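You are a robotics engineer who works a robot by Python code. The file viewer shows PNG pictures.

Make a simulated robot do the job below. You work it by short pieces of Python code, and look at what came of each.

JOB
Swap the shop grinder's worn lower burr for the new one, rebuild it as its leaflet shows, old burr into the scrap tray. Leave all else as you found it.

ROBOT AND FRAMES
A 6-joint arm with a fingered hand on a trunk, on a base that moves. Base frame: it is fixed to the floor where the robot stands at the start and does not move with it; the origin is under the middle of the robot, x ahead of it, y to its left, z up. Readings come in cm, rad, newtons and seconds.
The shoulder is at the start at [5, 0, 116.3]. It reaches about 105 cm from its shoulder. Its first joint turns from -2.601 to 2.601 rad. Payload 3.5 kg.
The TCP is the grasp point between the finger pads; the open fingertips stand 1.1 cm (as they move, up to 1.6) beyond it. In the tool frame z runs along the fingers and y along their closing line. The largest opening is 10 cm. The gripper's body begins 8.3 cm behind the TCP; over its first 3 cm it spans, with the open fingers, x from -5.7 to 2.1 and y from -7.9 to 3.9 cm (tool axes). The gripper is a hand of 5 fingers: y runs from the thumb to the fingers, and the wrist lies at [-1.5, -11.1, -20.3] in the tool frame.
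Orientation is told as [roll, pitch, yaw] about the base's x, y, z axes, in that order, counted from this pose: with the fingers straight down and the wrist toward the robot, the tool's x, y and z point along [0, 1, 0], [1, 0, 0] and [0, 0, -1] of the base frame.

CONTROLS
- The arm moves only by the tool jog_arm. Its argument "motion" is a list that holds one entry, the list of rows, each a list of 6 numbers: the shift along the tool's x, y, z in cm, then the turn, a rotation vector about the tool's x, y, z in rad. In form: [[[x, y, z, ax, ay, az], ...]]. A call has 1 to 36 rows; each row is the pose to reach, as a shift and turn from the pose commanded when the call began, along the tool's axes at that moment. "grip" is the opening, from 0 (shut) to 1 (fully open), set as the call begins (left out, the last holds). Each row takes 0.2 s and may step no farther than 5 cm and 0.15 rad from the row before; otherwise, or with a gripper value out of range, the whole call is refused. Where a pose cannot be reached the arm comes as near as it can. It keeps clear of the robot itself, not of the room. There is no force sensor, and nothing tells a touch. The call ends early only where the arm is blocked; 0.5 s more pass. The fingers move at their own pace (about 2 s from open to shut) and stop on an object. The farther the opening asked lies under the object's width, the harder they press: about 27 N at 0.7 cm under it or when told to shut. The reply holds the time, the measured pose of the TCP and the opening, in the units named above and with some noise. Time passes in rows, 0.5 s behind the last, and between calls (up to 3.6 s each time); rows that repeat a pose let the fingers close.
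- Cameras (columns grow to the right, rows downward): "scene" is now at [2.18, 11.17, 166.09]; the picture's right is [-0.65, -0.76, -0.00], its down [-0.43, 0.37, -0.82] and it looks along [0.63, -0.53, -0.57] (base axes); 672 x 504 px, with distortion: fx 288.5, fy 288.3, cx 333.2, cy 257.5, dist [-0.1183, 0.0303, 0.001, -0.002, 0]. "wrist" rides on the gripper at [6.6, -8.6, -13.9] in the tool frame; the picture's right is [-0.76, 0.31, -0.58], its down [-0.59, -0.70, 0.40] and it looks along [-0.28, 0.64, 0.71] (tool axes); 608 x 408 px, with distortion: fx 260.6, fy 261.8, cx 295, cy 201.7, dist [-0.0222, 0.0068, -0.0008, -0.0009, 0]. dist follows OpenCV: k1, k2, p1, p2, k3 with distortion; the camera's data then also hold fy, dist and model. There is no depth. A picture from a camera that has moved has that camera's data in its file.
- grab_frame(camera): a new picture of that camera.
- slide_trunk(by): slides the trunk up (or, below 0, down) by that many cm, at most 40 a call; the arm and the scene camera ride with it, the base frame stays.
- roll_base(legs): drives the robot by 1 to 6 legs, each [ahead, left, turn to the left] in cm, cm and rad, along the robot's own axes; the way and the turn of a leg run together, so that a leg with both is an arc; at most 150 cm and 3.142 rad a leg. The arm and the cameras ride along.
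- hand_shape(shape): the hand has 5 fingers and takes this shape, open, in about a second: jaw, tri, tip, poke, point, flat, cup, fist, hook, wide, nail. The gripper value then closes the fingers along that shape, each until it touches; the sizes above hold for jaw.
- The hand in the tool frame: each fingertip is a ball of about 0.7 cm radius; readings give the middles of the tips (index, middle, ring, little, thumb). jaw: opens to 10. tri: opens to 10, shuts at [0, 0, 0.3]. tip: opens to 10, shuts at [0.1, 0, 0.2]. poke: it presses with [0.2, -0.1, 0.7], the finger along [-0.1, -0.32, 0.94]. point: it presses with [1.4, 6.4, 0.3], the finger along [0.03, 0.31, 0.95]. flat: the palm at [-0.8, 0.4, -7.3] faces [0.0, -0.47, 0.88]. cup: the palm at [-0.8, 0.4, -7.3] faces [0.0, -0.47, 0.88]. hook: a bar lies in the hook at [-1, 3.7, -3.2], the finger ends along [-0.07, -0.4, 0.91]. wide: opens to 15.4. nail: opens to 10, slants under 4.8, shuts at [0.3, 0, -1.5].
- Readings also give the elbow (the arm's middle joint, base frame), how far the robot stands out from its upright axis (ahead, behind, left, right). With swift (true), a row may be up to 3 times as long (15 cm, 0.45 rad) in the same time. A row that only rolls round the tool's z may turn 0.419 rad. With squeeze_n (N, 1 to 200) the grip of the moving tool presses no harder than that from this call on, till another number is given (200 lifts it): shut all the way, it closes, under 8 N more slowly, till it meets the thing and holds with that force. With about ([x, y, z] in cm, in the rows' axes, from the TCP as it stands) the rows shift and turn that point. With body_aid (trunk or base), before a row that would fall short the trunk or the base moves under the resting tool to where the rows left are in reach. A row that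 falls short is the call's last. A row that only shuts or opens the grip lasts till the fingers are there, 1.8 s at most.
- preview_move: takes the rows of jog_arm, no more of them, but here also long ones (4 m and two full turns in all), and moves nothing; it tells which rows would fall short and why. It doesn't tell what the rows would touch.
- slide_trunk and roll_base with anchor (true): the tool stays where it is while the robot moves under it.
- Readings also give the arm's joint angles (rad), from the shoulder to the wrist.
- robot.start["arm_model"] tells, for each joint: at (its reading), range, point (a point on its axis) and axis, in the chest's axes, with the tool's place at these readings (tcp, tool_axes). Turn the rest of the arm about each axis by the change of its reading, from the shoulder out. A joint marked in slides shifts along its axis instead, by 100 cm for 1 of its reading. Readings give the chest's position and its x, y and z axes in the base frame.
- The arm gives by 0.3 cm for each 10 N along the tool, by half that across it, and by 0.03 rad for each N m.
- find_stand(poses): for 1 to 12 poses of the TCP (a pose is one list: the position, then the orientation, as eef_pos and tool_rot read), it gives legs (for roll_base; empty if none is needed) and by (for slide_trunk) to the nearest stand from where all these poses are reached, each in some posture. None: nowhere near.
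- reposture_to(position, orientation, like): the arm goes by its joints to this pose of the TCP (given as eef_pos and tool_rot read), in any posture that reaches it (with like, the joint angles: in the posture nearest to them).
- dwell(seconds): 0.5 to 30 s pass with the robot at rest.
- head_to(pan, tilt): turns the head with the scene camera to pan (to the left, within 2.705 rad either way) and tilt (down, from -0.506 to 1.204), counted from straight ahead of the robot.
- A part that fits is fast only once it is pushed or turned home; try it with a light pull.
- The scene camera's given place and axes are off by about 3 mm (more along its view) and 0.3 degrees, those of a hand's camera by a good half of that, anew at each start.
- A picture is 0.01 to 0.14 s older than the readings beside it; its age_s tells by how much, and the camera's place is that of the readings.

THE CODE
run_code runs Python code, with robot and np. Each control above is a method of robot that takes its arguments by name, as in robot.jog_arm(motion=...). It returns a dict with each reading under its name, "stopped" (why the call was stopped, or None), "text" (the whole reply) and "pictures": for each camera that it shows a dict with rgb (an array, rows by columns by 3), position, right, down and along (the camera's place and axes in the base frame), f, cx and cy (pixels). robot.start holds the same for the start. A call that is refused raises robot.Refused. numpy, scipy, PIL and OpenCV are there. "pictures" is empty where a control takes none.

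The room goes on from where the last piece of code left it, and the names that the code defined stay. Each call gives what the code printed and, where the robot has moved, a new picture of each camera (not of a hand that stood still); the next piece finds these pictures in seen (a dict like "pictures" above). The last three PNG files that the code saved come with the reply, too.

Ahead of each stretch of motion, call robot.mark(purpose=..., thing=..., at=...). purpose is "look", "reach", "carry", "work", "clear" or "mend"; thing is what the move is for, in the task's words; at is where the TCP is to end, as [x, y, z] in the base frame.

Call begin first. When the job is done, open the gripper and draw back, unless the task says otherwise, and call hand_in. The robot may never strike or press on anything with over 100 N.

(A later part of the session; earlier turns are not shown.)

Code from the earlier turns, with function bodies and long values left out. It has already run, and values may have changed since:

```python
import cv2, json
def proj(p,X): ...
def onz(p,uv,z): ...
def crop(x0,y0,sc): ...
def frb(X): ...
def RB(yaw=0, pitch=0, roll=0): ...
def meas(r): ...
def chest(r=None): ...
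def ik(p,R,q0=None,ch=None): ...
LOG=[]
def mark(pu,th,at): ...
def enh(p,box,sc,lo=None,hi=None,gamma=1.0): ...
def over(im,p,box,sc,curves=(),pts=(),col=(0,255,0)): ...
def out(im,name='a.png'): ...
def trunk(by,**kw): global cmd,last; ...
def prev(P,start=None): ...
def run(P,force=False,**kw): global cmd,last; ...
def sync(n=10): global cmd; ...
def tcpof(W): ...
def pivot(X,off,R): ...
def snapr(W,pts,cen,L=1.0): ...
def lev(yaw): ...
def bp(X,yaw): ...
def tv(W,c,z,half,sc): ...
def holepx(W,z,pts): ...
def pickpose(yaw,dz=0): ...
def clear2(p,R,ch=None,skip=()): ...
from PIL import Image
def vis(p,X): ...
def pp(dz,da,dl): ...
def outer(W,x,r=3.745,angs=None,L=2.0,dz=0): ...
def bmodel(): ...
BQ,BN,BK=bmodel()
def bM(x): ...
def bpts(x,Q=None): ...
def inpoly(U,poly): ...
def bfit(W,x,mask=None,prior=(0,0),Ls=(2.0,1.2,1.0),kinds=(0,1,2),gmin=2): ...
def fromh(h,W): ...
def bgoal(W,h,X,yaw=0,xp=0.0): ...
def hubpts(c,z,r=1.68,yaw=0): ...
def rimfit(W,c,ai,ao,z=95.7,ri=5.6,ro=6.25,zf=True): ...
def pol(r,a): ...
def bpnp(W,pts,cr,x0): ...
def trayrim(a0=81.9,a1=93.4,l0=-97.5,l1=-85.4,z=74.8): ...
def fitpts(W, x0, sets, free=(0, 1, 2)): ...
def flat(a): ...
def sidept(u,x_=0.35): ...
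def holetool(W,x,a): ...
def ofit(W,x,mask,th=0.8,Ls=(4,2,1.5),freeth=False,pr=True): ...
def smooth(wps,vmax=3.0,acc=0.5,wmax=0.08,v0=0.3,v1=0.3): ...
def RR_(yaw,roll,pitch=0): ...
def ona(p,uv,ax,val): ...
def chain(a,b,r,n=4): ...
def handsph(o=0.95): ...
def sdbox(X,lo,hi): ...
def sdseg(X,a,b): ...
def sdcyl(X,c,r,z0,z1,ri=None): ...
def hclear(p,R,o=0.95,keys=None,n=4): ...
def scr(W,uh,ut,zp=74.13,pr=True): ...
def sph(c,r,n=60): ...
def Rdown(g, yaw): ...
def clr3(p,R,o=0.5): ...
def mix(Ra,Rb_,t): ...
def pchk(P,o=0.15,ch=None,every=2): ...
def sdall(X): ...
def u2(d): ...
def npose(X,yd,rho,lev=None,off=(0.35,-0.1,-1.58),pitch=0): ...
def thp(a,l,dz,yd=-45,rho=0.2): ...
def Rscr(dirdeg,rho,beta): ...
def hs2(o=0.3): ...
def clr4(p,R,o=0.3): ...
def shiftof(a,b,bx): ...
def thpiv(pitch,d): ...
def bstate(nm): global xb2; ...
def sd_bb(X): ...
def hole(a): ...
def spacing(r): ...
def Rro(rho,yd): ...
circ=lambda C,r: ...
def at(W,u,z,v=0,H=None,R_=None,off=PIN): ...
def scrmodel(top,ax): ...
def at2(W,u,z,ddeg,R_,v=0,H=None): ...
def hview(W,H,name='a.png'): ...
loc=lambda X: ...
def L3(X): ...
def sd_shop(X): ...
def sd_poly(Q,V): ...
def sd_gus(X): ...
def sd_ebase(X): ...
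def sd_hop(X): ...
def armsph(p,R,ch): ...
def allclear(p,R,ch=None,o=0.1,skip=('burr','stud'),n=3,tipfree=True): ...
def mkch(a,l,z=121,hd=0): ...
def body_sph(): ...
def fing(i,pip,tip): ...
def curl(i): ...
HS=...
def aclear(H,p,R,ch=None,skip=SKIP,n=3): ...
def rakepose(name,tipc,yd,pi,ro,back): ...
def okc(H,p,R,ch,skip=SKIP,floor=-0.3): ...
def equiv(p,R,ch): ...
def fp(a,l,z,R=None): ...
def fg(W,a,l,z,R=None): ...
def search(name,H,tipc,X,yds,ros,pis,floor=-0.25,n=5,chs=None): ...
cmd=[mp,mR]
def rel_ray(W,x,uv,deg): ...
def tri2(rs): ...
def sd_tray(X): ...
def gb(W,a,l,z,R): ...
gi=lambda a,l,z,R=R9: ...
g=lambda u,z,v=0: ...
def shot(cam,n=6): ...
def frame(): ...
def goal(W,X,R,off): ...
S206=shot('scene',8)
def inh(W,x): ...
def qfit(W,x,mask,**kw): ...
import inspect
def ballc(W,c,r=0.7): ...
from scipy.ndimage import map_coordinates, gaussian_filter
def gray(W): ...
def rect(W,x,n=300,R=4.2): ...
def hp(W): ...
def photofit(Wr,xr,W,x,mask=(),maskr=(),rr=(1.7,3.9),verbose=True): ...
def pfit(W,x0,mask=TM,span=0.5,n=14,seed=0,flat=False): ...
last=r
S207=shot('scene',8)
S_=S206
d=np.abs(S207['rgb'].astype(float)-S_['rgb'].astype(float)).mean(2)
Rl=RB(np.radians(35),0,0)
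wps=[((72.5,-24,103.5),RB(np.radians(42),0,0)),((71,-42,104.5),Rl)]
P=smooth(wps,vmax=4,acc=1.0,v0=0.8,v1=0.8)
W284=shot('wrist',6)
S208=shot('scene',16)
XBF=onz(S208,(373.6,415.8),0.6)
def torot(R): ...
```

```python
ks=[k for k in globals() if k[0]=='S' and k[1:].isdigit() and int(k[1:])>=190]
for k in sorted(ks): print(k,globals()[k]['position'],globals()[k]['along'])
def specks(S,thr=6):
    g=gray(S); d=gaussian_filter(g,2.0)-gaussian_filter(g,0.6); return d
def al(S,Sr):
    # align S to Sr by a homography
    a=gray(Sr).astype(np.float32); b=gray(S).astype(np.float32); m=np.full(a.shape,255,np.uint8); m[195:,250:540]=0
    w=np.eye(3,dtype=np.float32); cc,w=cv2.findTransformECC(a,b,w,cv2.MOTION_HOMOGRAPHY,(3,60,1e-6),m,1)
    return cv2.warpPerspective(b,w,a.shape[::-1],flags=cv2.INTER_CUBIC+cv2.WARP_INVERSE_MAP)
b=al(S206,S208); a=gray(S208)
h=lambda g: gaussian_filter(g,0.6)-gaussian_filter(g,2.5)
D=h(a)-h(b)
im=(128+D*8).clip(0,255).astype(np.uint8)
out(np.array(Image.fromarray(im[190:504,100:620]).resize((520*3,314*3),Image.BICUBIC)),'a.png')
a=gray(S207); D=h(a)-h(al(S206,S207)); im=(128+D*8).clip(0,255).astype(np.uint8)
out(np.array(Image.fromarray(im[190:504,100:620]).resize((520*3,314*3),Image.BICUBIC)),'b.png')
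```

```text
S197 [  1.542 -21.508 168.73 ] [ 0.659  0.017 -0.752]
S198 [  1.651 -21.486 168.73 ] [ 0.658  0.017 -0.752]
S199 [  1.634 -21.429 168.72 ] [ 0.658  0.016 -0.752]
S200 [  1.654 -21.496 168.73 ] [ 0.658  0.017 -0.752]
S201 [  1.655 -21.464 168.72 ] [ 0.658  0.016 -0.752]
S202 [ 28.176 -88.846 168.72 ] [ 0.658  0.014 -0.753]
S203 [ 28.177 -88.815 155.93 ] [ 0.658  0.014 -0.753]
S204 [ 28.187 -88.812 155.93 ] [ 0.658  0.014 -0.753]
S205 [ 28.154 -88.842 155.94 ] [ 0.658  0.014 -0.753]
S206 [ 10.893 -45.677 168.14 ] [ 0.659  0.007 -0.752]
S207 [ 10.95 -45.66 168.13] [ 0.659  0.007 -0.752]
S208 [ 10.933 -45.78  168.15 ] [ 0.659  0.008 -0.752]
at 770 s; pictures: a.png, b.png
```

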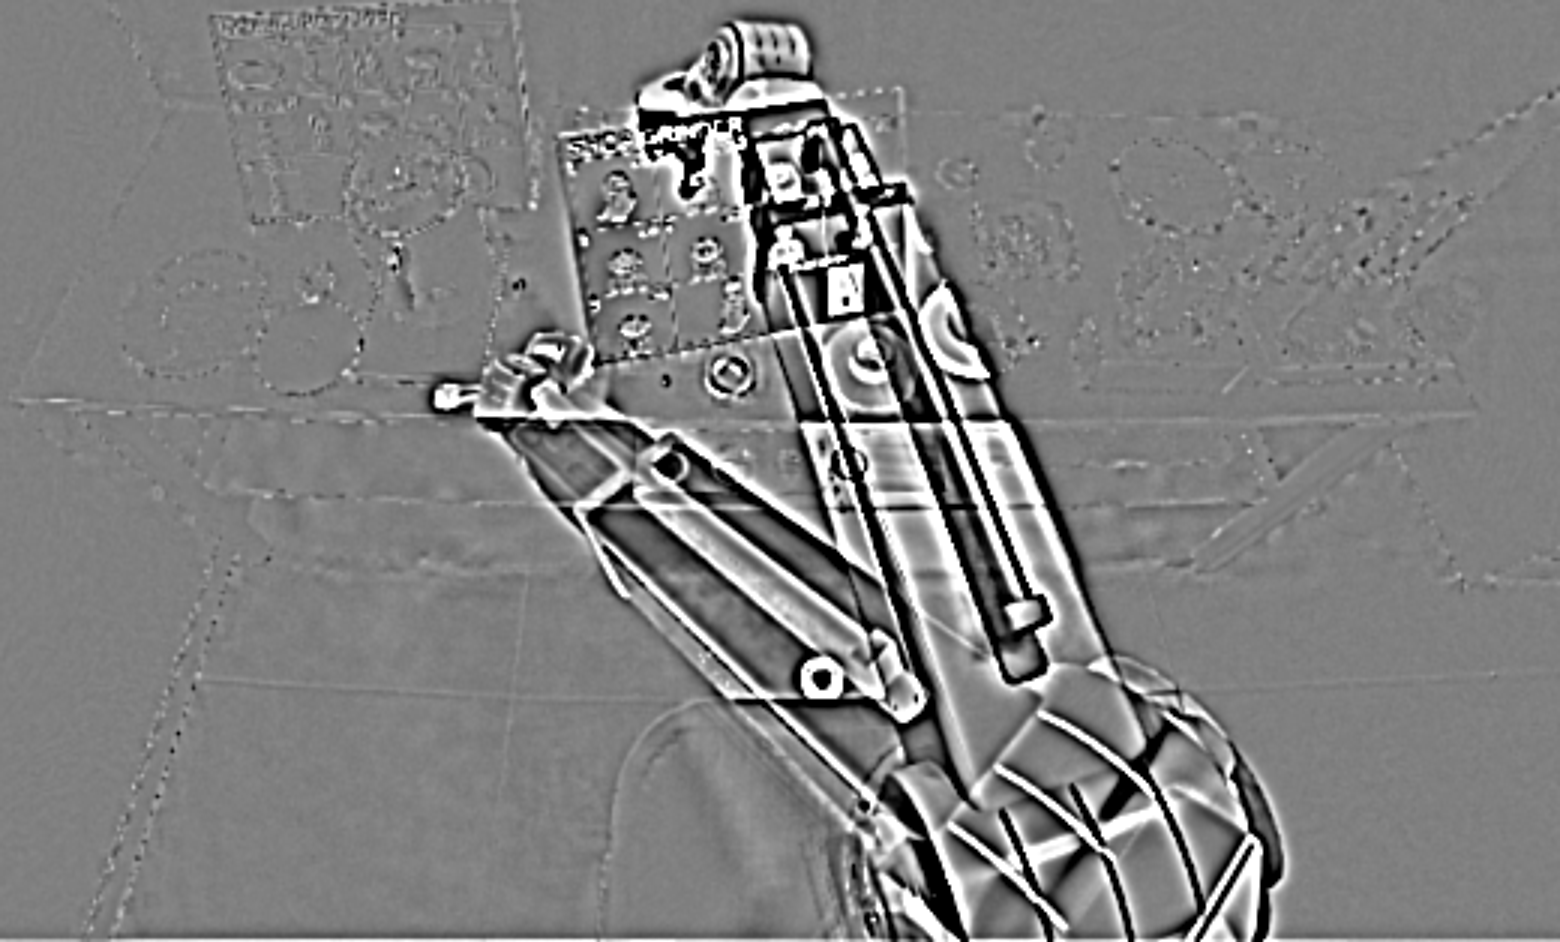

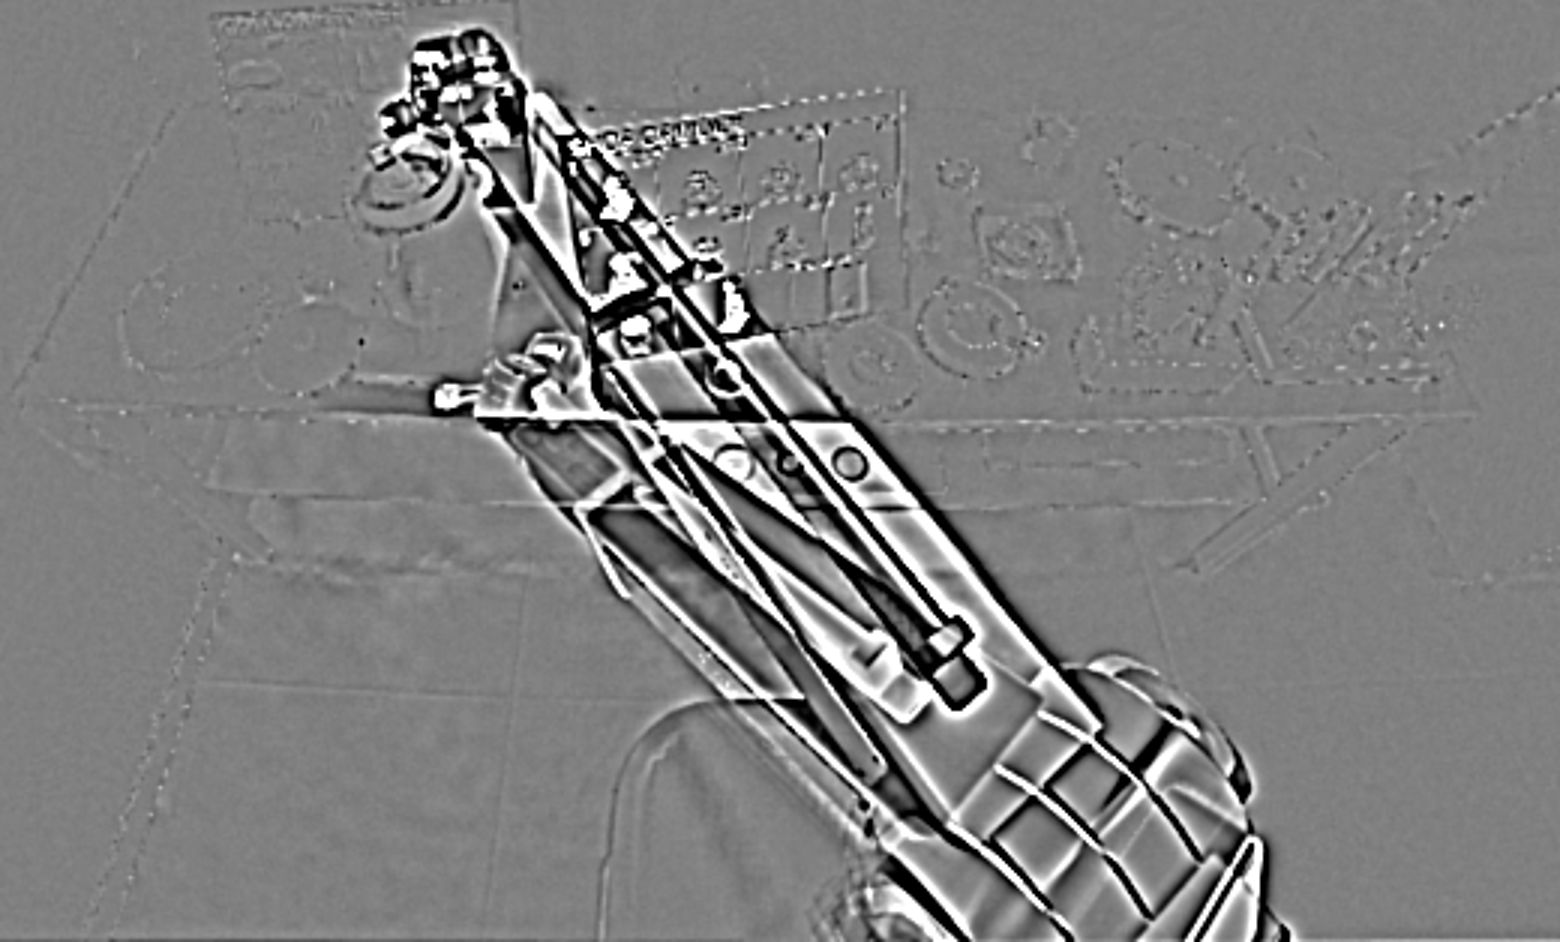

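```python
robot.mark(purpose='look',thing='new burr and screw on the floor',at=[round(float(v),1) for v in frb(cmd[0])])
r=robot.head_to(pan=2.6,tilt=1.0); last=r
S209=shot('scene',8)
out(enh(S209,(0,0,672,504),2,gamma=0.9))
```

```text
at 773 s; pictures: scene, wrist, a.png
```

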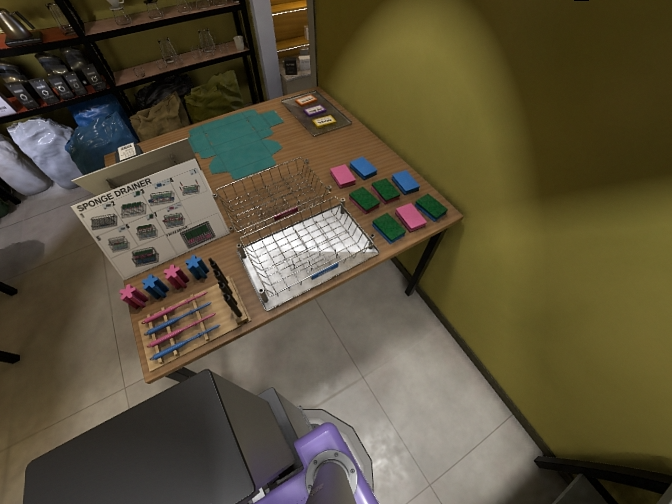

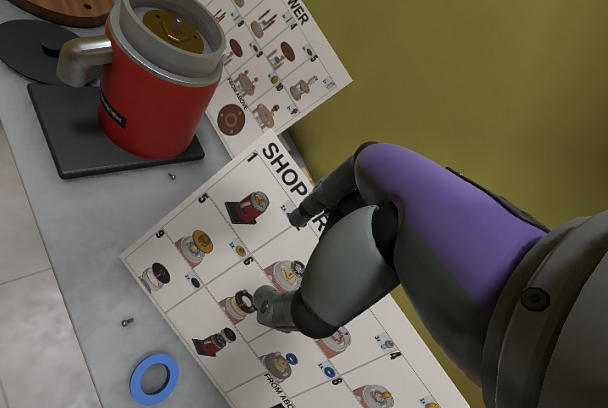

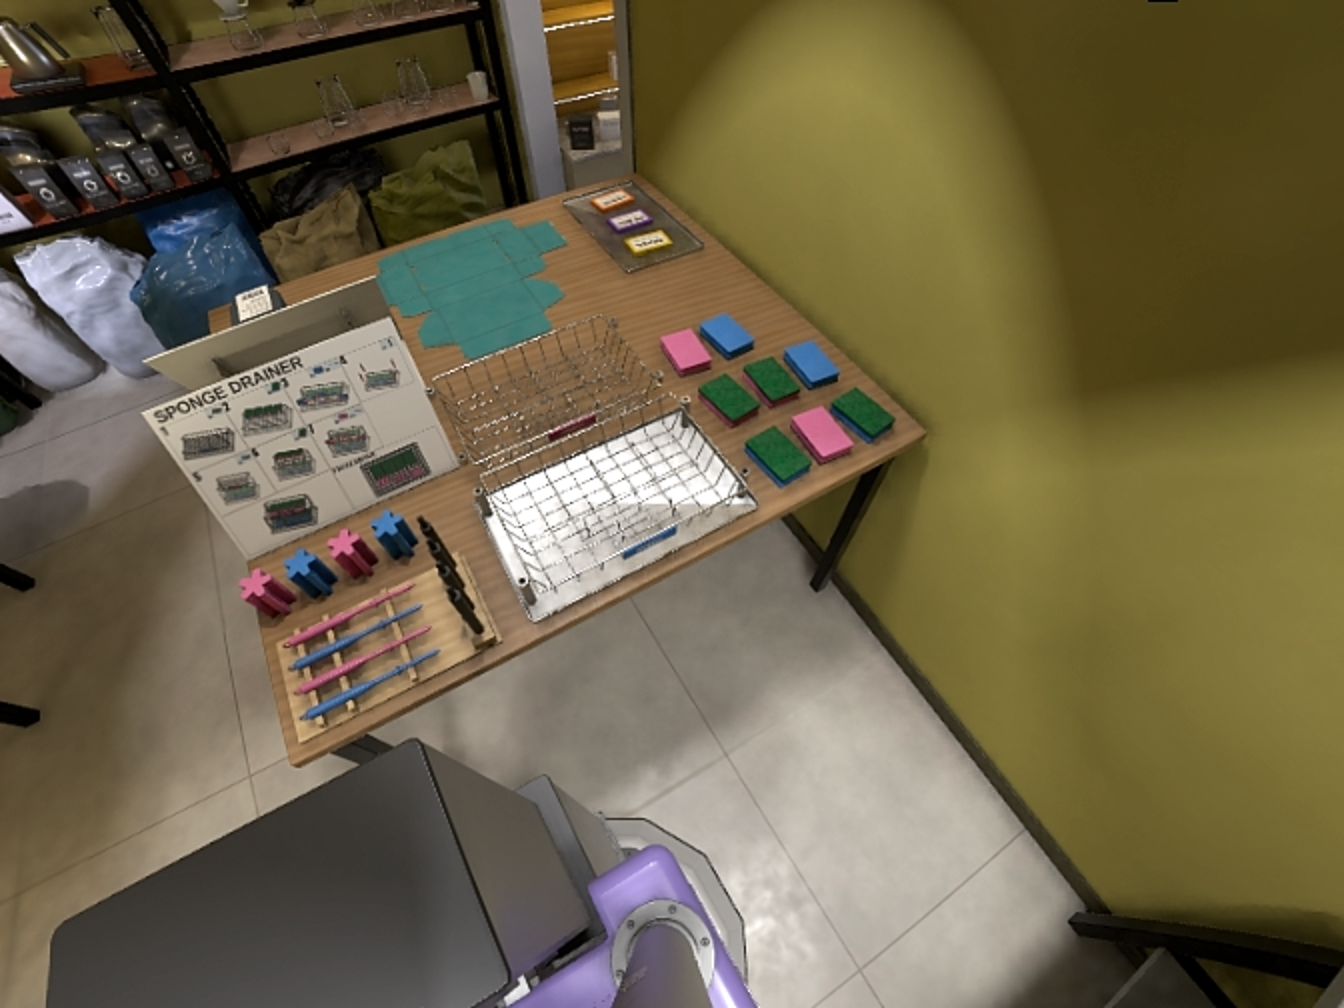

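```python
print('leg foot',onz(S209,(409,295),0))
for z in (70,74,78): print(z,onz(S209,(148,382),z),onz(S209,(463,216),z))
print('bench leg',onz(S209,(537,461),0))
print('wall',onz(S209,(450,338),0),onz(S209,(520,430),0))
print('far legs',onz(S209,(18,358),0),onz(S209,(15,291),0))
print(chest()); print(S209['position'])
print('base outline',[onz(S209,uv,z).round(0) for uv in [(303,408),(335,415),(365,450),(373,490)] for z in (10,)])
print('bench right leg',onz(S207,(500,380),0),'cabinet',onz(S207,(588,384),0), 'shelf edge', [onz(S208,(300,358.5),z).round(1) for z in (15,20,25)], onz(S208,(187,376),0))
```

```text
leg foot [-45.84   39.078   0.   ]
70 [-45.411 -88.068  70.   ] [-45.845  51.189  70.   ]
74 [-43.657 -86.182  74.   ] [-44.074  47.334  74.   ]
78 [-41.904 -84.297  78.   ] [-42.303  43.479  78.   ]
bench leg [63.63  39.099  0.   ]
wall [-10.37   42.953   0.   ] [48.666 42.227  0.   ]
far legs [-130.303 -192.646    0.   ] [-185.491 -196.837    0.   ]
(array([  7.78 , -62.807, 120.48 ]), array([[ 1.   , -0.011,  0.001],
       [ 0.011,  1.   ,  0.001],
       [-0.001, -0.001,  1.   ]]))
[ -2.875 -42.33  167.03 ]
base outline [array([-21., -49.,  10.]), array([-10., -37.,  10.]), array([ 11., -33.,  10.]), array([ 26., -39.,  10.])]
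bench right leg [  63.273 -144.113    0.   ] cabinet [  58.682 -200.017    0.   ] shelf edge [array([ 71.4, -27.1,  15. ]), array([ 69.4, -27.7,  20. ]), array([ 67.5, -28.3,  25. ])] [64.196 40.737  0.   ]
at 773 s; pictures: none, as the robot has not moved
```

```python
robot.mark(purpose='mend',thing='new burr',at=[round(float(v),1) for v in frb(cmd[0]+[-2.5,45,0])])
r=robot.head_to(pan=-0.75,tilt=1.1); last=r
r=robot.roll_base(legs=[[-2.0,45,0]]); last=r; print(r['stopped'],chest()[0]); cmd=list(meas(last)); sync()
S210=shot('scene',16)
out(enh(S210,(0,0,672,504),2.2,gamma=0.9))
```

```text
None [  4.973 -18.197 120.46 ]
sync shift [-0.098  0.075  0.006] mrad [1.4 0.4 2. ] rms 0.028
at 779 s; pictures: scene, wrist, a.png
```

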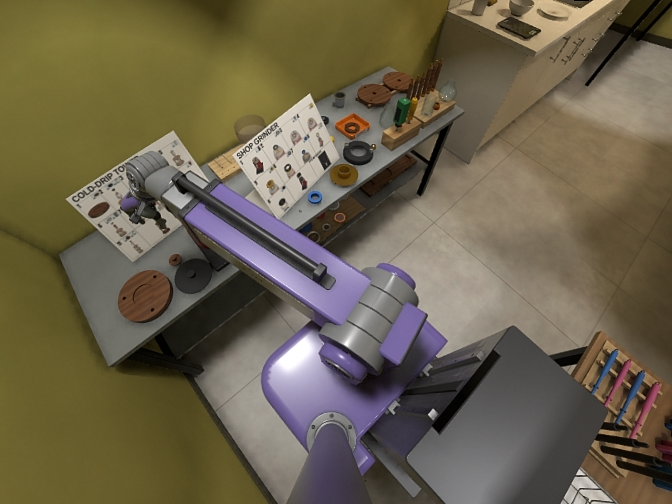

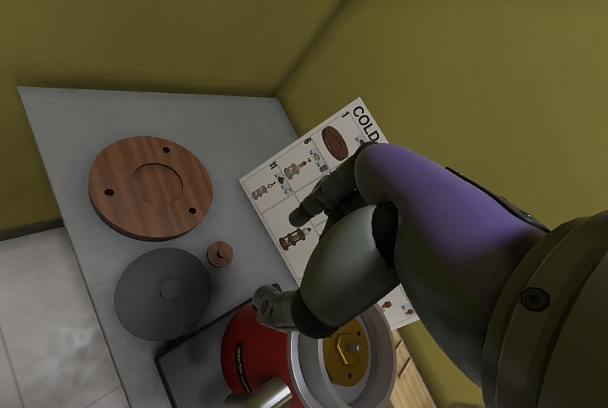

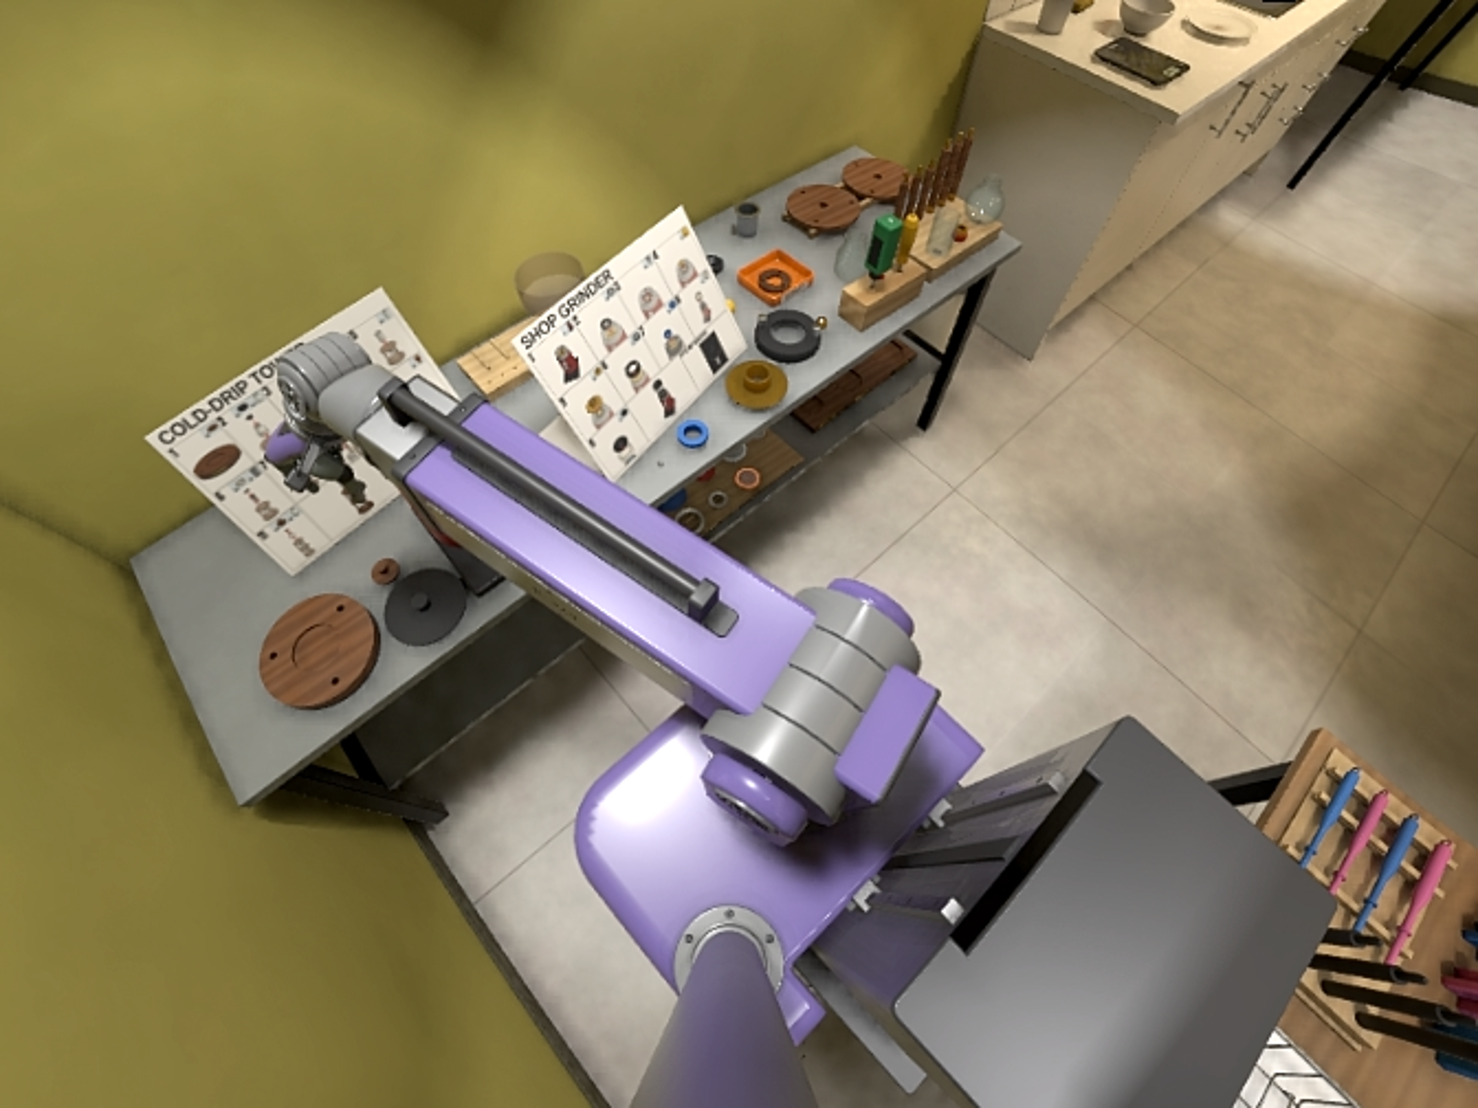

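```python
out(enh(S210,(300,130,560,370),5,gamma=1.0),'a.png')
print(proj(S210,XBF))
import types
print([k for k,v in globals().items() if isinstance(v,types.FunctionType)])
print([ (i,l[0].round(2).tolist(),round(l[2][2]-l[0][2],2)) for i,l in enumerate(LOG) if i>len(LOG)-60 and l[0][2]<73.3])
print(HS['nailopen'].round(1).tolist())
```

```text
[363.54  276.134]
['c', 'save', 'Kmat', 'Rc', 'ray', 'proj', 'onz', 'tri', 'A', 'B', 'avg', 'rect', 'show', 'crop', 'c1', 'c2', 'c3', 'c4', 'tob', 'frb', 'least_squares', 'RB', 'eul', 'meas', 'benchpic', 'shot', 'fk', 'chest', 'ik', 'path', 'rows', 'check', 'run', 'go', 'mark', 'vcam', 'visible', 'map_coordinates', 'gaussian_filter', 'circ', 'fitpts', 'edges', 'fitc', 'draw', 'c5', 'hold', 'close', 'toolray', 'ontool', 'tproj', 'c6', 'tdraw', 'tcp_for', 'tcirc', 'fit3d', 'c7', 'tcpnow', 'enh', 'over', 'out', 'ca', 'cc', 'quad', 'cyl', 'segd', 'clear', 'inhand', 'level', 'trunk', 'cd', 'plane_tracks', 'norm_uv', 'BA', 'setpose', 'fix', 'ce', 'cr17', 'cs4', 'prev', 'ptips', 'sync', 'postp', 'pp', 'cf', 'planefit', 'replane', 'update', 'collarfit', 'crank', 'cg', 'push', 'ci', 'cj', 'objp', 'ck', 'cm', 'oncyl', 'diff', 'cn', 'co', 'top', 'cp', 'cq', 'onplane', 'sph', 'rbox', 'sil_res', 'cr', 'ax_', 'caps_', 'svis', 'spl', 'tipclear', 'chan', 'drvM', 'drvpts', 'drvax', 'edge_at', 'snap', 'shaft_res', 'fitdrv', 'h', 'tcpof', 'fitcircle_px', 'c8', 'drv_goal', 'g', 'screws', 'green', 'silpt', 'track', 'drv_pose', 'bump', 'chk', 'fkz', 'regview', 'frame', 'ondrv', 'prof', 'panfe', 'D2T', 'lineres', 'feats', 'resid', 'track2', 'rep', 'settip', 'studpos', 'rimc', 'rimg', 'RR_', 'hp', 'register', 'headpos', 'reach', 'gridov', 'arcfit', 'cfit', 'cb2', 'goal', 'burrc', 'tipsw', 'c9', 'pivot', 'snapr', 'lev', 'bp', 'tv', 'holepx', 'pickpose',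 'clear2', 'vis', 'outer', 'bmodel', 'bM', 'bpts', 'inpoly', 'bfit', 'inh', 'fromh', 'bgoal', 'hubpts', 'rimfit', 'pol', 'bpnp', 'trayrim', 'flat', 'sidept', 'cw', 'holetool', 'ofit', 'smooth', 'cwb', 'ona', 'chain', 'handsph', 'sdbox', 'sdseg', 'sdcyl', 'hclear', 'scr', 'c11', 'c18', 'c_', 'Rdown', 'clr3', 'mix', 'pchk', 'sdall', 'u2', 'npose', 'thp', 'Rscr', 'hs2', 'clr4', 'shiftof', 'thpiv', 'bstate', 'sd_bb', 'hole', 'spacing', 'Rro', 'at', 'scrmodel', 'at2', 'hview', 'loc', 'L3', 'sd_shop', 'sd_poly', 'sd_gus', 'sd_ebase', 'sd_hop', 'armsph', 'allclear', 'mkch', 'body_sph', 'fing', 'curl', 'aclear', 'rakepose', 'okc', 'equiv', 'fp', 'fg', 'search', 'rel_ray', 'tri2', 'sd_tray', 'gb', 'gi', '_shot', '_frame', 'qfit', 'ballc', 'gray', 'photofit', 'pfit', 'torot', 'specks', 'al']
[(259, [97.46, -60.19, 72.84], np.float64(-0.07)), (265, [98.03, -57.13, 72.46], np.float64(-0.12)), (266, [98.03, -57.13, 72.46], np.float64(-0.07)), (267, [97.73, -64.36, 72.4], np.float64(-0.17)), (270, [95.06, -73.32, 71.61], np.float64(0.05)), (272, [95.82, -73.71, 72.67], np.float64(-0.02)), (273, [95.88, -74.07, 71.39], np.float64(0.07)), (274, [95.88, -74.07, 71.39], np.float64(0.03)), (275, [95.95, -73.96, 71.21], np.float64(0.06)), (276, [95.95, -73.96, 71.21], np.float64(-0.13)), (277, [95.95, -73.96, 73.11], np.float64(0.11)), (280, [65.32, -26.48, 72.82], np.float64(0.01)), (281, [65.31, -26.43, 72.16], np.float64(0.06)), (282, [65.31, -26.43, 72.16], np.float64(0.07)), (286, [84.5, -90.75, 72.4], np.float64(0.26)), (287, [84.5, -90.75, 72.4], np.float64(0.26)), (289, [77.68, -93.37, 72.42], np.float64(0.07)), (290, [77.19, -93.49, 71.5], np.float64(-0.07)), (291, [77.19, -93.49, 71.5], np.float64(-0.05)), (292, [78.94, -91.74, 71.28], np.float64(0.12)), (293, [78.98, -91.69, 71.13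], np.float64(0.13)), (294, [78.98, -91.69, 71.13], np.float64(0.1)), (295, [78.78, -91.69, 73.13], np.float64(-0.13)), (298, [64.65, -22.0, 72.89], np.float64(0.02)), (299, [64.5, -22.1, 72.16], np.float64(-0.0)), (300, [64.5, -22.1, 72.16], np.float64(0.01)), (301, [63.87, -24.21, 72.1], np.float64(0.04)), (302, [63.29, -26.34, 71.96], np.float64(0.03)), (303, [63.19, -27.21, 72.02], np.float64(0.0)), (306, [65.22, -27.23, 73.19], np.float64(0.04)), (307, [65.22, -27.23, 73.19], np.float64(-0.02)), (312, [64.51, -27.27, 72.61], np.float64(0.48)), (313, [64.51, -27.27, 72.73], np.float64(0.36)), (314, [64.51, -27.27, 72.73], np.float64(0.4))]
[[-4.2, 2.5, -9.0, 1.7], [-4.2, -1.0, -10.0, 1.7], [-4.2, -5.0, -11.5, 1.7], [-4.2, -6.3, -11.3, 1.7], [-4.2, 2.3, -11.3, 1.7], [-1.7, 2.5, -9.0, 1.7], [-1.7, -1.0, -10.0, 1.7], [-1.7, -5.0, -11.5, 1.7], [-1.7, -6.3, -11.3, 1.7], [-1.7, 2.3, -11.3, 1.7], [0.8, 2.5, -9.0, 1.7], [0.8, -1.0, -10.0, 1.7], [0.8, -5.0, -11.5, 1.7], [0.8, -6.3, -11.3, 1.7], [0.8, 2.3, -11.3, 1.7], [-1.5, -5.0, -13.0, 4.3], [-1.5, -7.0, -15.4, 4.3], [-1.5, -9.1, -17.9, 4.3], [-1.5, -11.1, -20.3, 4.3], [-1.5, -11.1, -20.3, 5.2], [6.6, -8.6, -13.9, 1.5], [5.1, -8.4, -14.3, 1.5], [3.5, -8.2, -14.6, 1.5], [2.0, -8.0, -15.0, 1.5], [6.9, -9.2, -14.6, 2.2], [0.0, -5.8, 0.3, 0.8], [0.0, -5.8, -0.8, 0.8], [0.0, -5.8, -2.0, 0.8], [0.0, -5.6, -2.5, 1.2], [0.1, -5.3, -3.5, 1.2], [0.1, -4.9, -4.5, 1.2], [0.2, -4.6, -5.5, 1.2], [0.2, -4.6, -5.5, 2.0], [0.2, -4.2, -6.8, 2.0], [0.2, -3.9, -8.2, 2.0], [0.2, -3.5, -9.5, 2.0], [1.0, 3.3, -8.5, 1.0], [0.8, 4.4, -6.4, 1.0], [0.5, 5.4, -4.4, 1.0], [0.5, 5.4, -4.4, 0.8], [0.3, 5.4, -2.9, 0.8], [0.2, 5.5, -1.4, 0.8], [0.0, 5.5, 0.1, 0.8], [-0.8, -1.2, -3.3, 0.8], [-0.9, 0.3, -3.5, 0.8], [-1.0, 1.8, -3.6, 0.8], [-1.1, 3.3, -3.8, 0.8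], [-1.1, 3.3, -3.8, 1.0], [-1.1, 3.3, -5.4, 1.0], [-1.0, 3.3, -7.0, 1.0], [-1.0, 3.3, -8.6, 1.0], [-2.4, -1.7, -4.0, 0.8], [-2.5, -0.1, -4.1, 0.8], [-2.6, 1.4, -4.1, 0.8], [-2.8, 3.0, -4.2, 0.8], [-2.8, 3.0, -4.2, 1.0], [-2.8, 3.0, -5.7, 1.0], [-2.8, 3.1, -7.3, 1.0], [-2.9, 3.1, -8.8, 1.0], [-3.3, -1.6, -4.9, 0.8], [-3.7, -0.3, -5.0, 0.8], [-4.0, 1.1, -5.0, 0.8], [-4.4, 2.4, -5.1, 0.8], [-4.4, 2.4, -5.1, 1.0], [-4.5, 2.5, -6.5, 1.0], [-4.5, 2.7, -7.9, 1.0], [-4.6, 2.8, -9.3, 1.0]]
at 779 s; pictures: a.png
```

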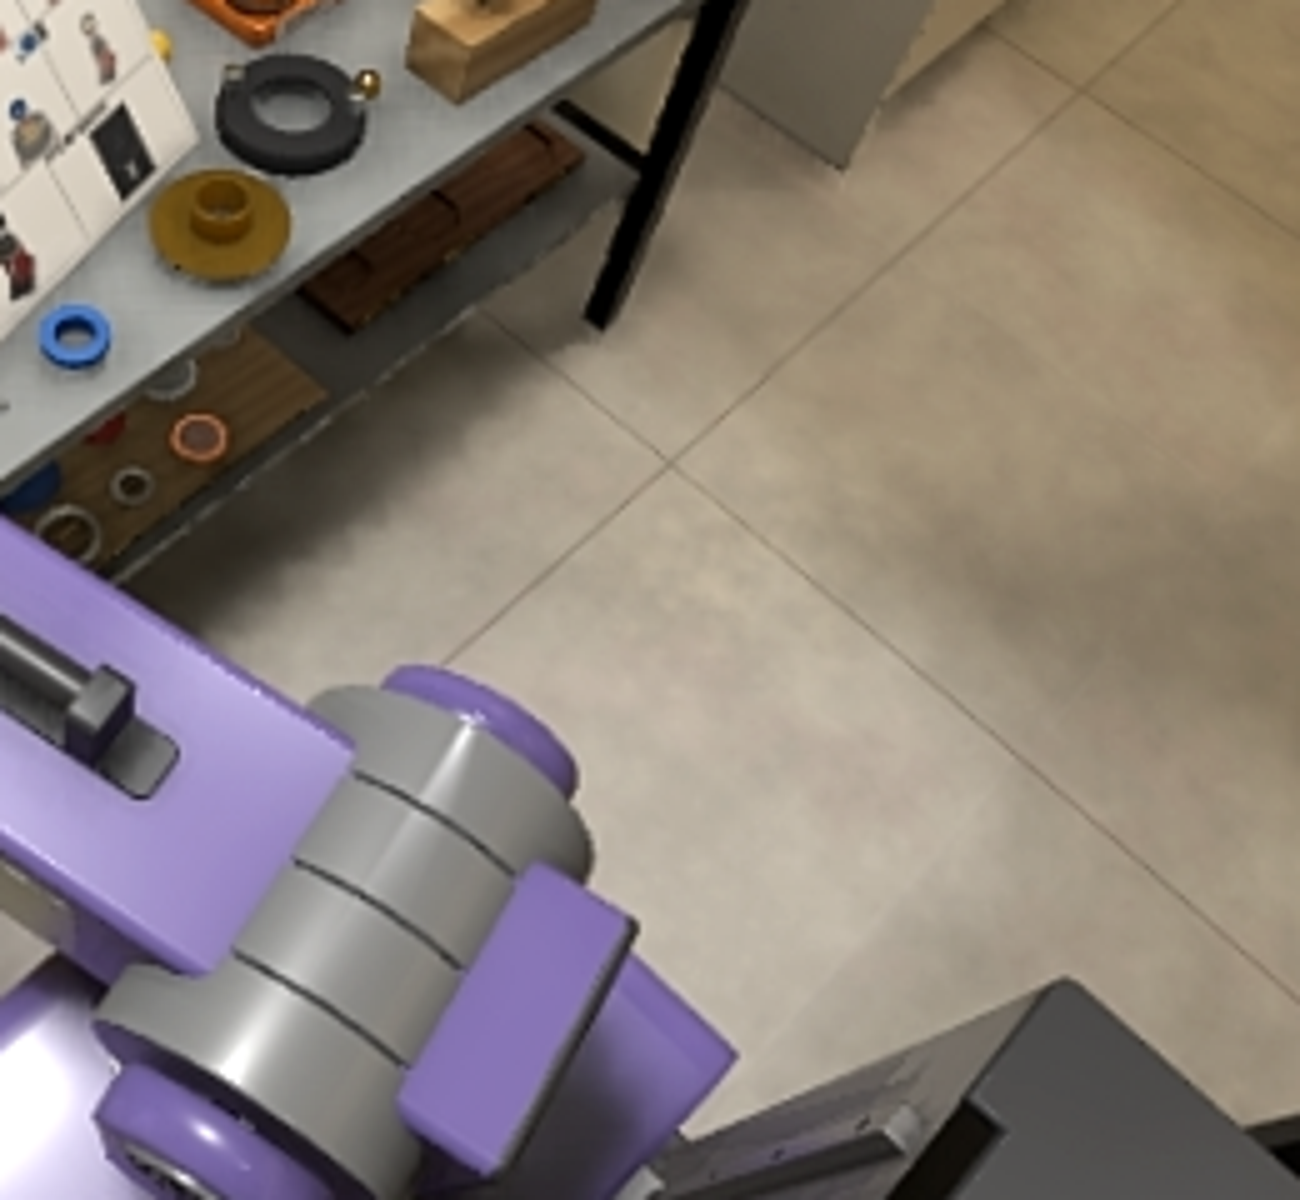

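```python
Rf=RB(np.radians(-60),0,0)
wps=[((73,-18,105),RB(np.radians(5),0,0)),((64,-48,104.5),RB(np.radians(-30),0,0)),((52,-63,96),RB(np.radians(-52),0,0)),((45.4,-67.2,84),Rf)]
P=smooth(wps,vmax=4.5,acc=1.0,v0=1.0,v1=1.0)
print(len(P),[aclear(HS['nailopen'],p_,R_,skip=('burr',),n=1)[0][:2] for p_,R_ in P[::2]])
print(prev(P)[0])
mark('mend','new burr',(45.4,-67.2,24))
r=robot.hand_shape(shape='nail'); last=r
r=run(P,grip=0.35); print(r['fingertips'])
trunk(-40); 
W285=shot('wrist',8)
out(enh(W285,(0,0,608,408),2.4,gamma=0.8))
```

```text
26 [(10.7, 'body'), (9.5, 'rim'), (8.5, 'rim'), (8.8, 'rim'), (9.5, 'rim'), (7.1, 'shop'), (10.4, 'shop'), (14.7, 'shop'), (19.2, 'shop'), (23.6, 'shop'), (20.7, 'carrier'), (18.2, 'carrier'), (16.3, 'carrier')]
True
t 786.2 pos [ 45.339 -67.179  83.95 ] err [-0.061  0.021 -0.05 ] rerr [ 3. -1.  2.] gap 3.44 q [0.972, 1.255, 0.0, 0.038, -0.096, -0.616, 0.154]
[[0.27, 2.54, -1.21], [-0.74, -1.21, -3.16], [-2.41, -1.68, -4.16], [-3.36, -1.62, -4.93], [0.18, -2.5, -1.52]]
trunk None [-0.37, -18.94, 80.43] [ 45.558 -67.145  43.94 ] [ 0.158  0.055 -0.06 ]
at 791 s; pictures: scene, wrist, a.png
```

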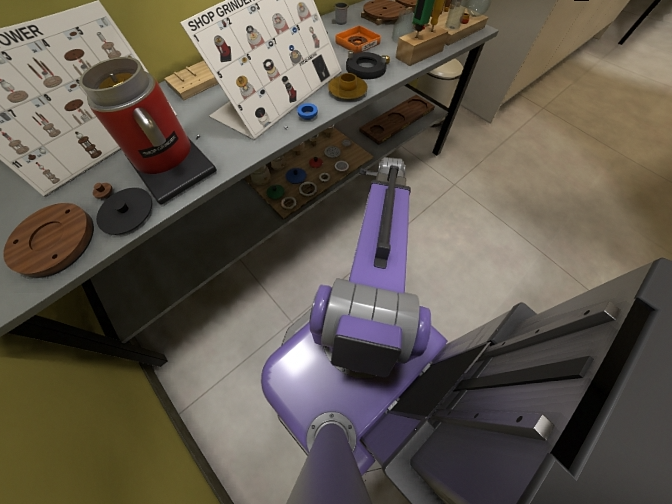

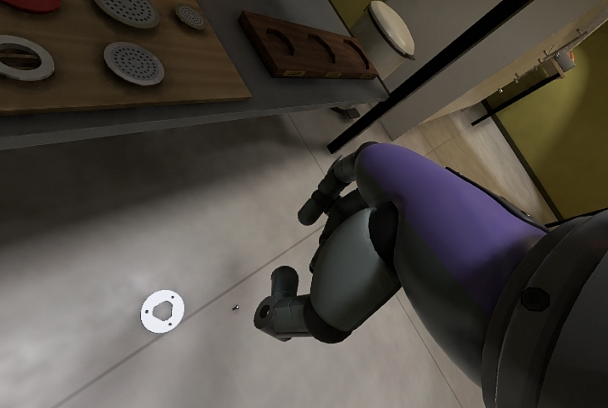

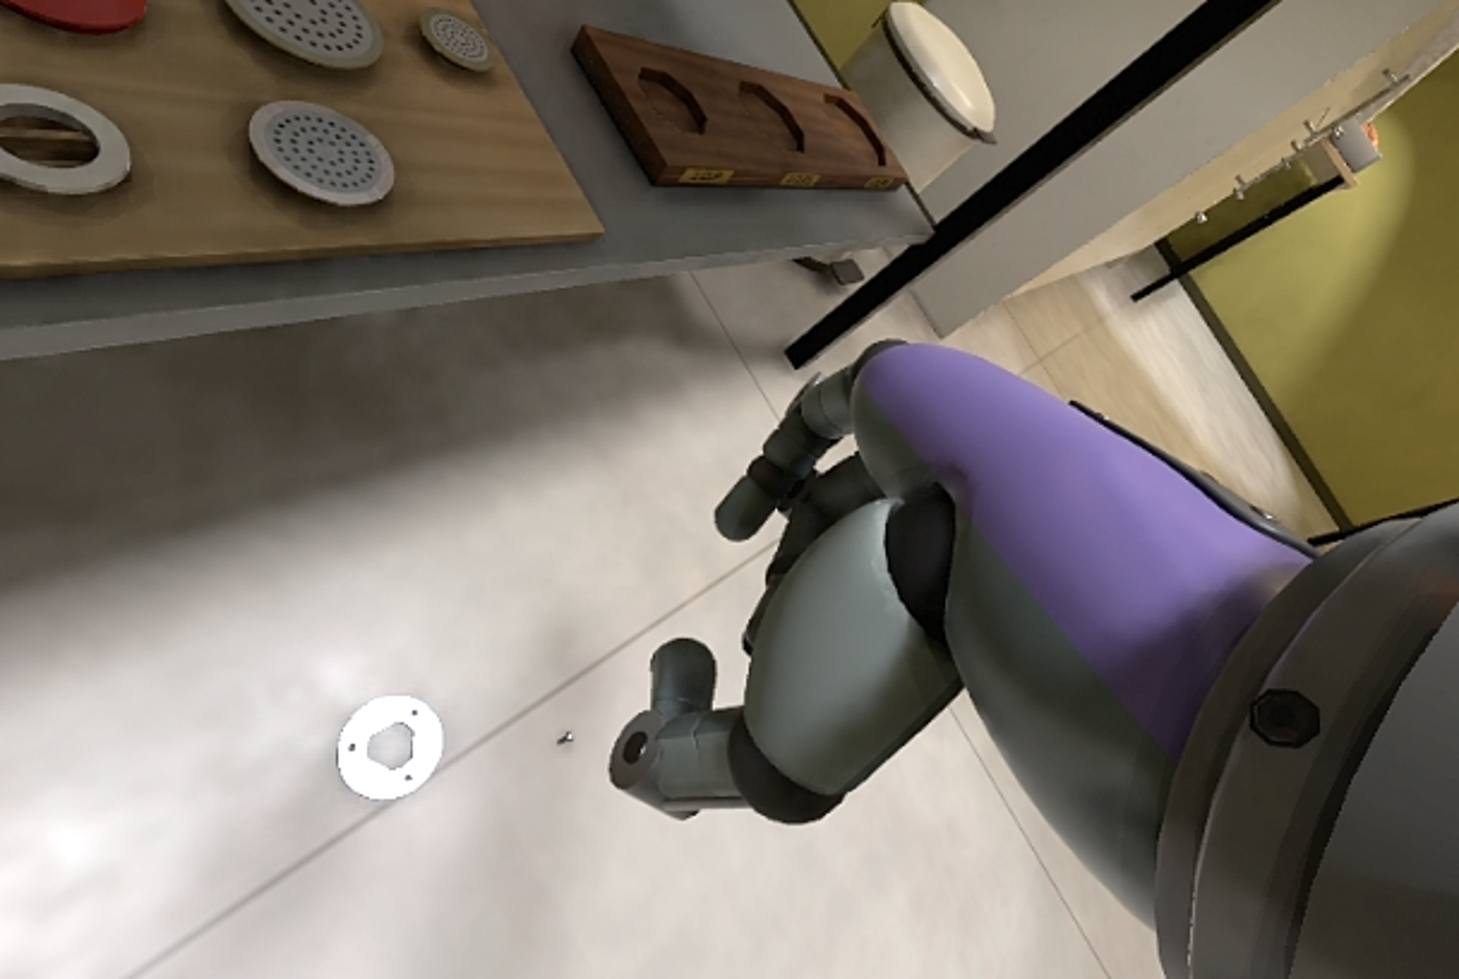

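```python
print('burr',onz(W285,(162.2,311),0.6),'screw',onz(W285,(235.5,307.2),0.3))
c=crop(0,0,2.4)
C0=onz(W285,c(390,747),0.6)
for uv in [(351,747),(414,712),(408,777)]:
    X=onz(W285,c(*uv),0.6)-C0; print(np.hypot(*X[:2]).round(2),np.degrees(np.arctan2(X[1],X[0])).round(1))
```

```text
burr [ 45.201 -67.697   0.6  ] screw [ 37.624 -80.515   0.3  ]
2.75 56.5
3.0 -61.5
2.73 -176.8
at 791 s; pictures: none, as the robot has not moved
```

```python
print(np.round(np.linalg.norm(BQ[BK==1][:,:2],axis=1),2).min(),np.round(np.linalg.norm(BQ[BK==1][:,:2],axis=1),2).max())
XG=np.array([45.2,-67.7,0.6])+2.67*u2(119)
mark('mend','new burr',XG+[0,0,-1.4])
trunk(-20); cmd=list(meas(last)); sync()
Rf=RB(np.radians(-61),0,0)
P=smooth([(XG+[0,0,2.2],Rf)],vmax=4,acc=0.9,v0=1.0,v1=0.5)
r=run(P)
W286=shot('wrist',6)
out(enh(W286,(170,130,370,340),4.6,gamma=1.0))
```

```text
1.51 1.82
trunk None [-0.47, -18.98, 60.71] [ 45.457 -67.05   24.09 ] [0.057 0.15  0.09 ]
sync shift [ 0.007 -0.035 -0.116] mrad [-2.8  0.9 -2.4] rms 0.025
t 796.5 pos [ 43.994 -65.21    2.98 ] err [0.088 0.155 0.18 ] rerr [ 5. -2.  4.] gap 3.44 q [0.972, 0.899, 0.0, 0.12, -0.248, -0.265, 0.33]
at 797 s; pictures: scene, wrist, a.png
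```

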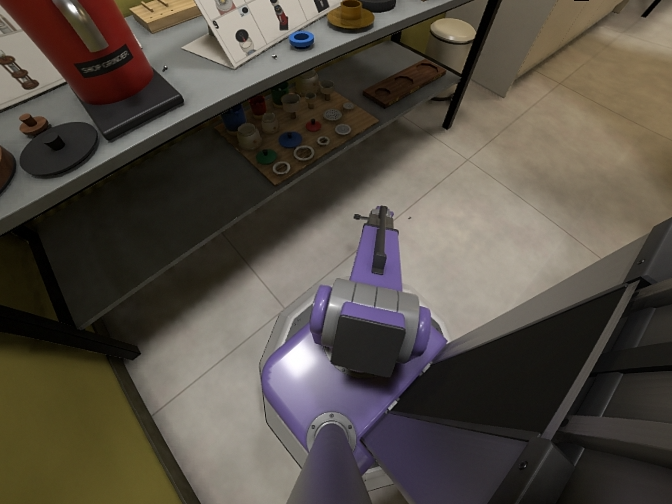

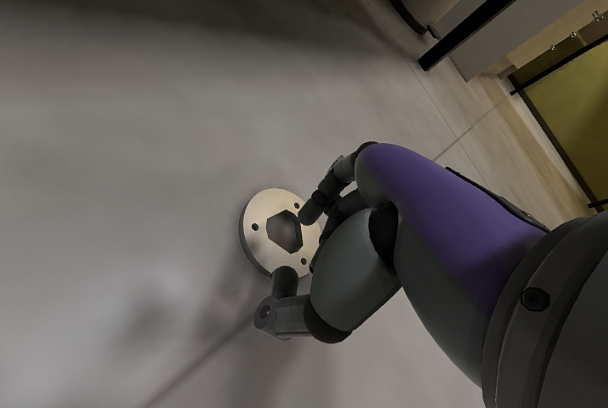

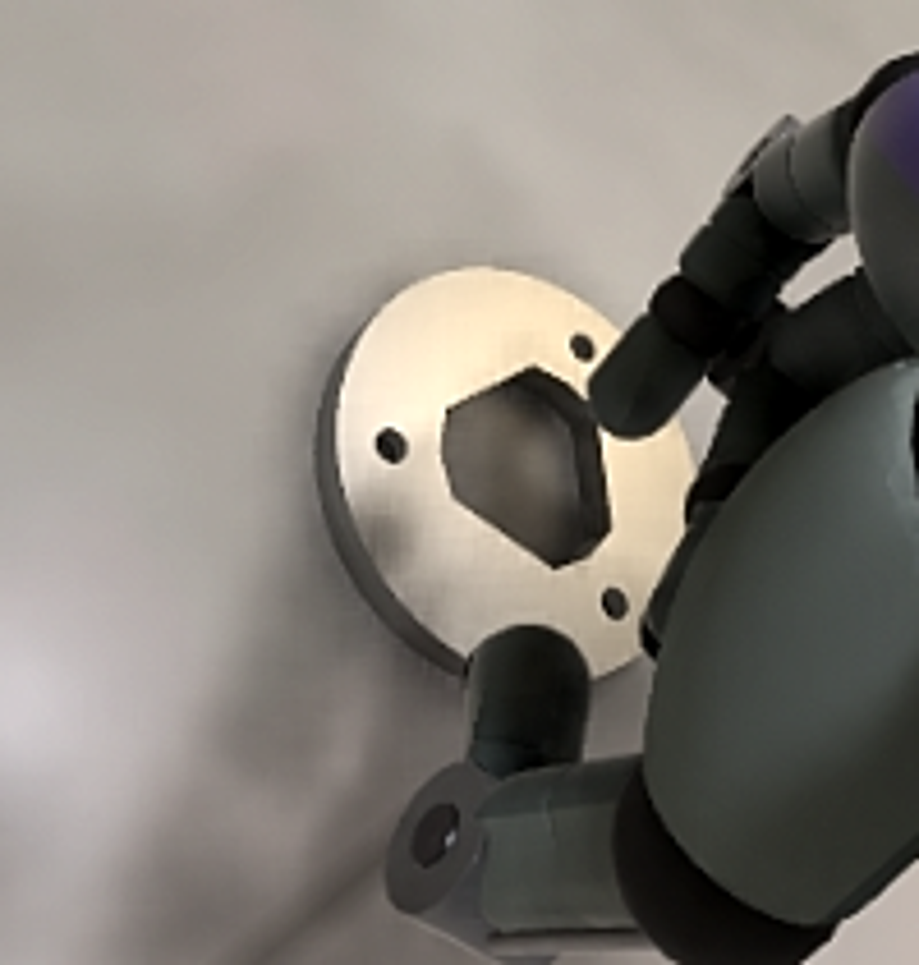

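```python
c=crop(170,130,4.6)
MN=[np.array([c(455,690),c(480,620),c(570,615),c(600,690),c(640,640),c(680,480),c(1000,300),c(1000,1000),c(400,1000)]),np.array([c(575,385),c(590,440),c(650,450),c(800,300),c(700,220)])]
Hs_=[onz(W286,c(*uv),0.6) for uv in [(391,445),(582,347),(614,603)]]
C0=np.mean(Hs_,0); print(C0,[(np.linalg.norm(h_-C0).round(2),np.degrees(np.arctan2(*(h_-C0)[1::-1])).round(1)) for h_ in Hs_])
xb=bfit(W286,np.r_[C0,0,0,np.radians(-61)],MN,prior=(1000,0),kinds=(0,1)); print(inh(W286,xb))
box=(220,170,340,300)
out(over(enh(W286,box,7),W286,np.array(box),7,curves=[bpts(xb)]))
print(tcpof(W286)[0],W286['cmd'][0])
```

```text
[ 45.314 -67.869   0.6  ] [(np.float64(2.79), np.float64(59.3)), (np.float64(2.8), np.float64(-60.4)), (np.float64(2.8), np.float64(179.2))]
bfit [ 45.276 -67.794   0.709] tilt [0. 0.] yaw -59.9 n 69 rms 0.26
(array([-0.23,  2.8 ,  2.36]), array([ 0.002, -0.004, -1.   ]))
[ 44.108 -65.248   3.082] [ 43.906 -65.365   2.8  ]
at 797 s; pictures: a.png
```

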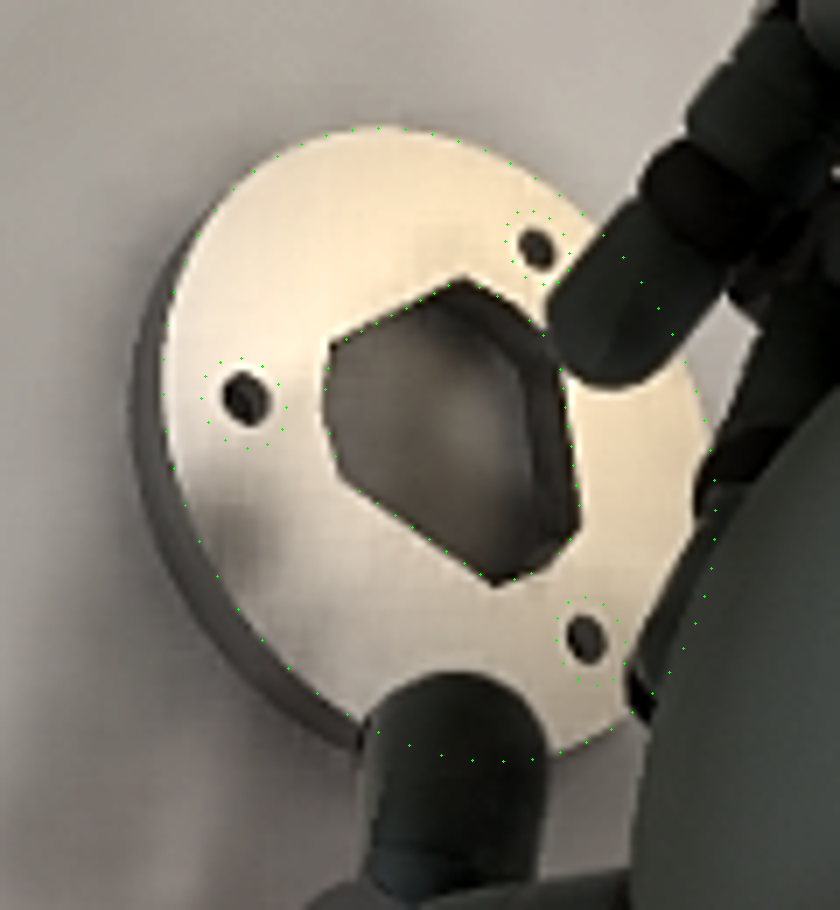

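```python
Rn=RB(np.radians(-60),-0.035,0)
Xw=xb[:3]+2.62*u2(120)   # middle of the wall, on its top
pg,Rg=goal(W286,Xw,Rn,[0.25,0,-1.38]); print(pg)
mark('reach','new burr',pg)
p=cmd[0]
P=[(np.r_[(p[:2]+pg[:2])/2,p[2]-0.5],mix(cmd[1],Rg,0.6)),(np.r_[pg[:2],pg[2]+2.0],Rg),(np.r_[pg[:2],pg[2]+1.1],Rg),(np.r_[pg[:2],pg[2]+0.5],Rg),(np.r_[pg[:2],pg[2]+0.15],Rg),(pg,Rg)]
r=run(P,grip=0.31); print(r['fingertips'])
W287=shot('wrist',6)
box=(230,150,360,310)
out(enh(W287,box,6,gamma=0.7))
```

```text
[ 43.571 -65.809  -0.952]
t 798.2 pos [ 43.521 -65.903  -0.76 ] err [-0.05  -0.094  0.192] rerr [ 1. -1. -0.] gap 3.19 q [0.984, 0.841, 0.0, 0.143, -0.333, -0.168, 0.394]
[[0.16, 2.35, -1.38], [-0.89, -1.17, -3.35], [-2.41, -1.68, -4.16], [-3.36, -1.62, -4.93], [0.2, -2.26, -1.67]]
at 798 s; pictures: scene, wrist, a.png
```

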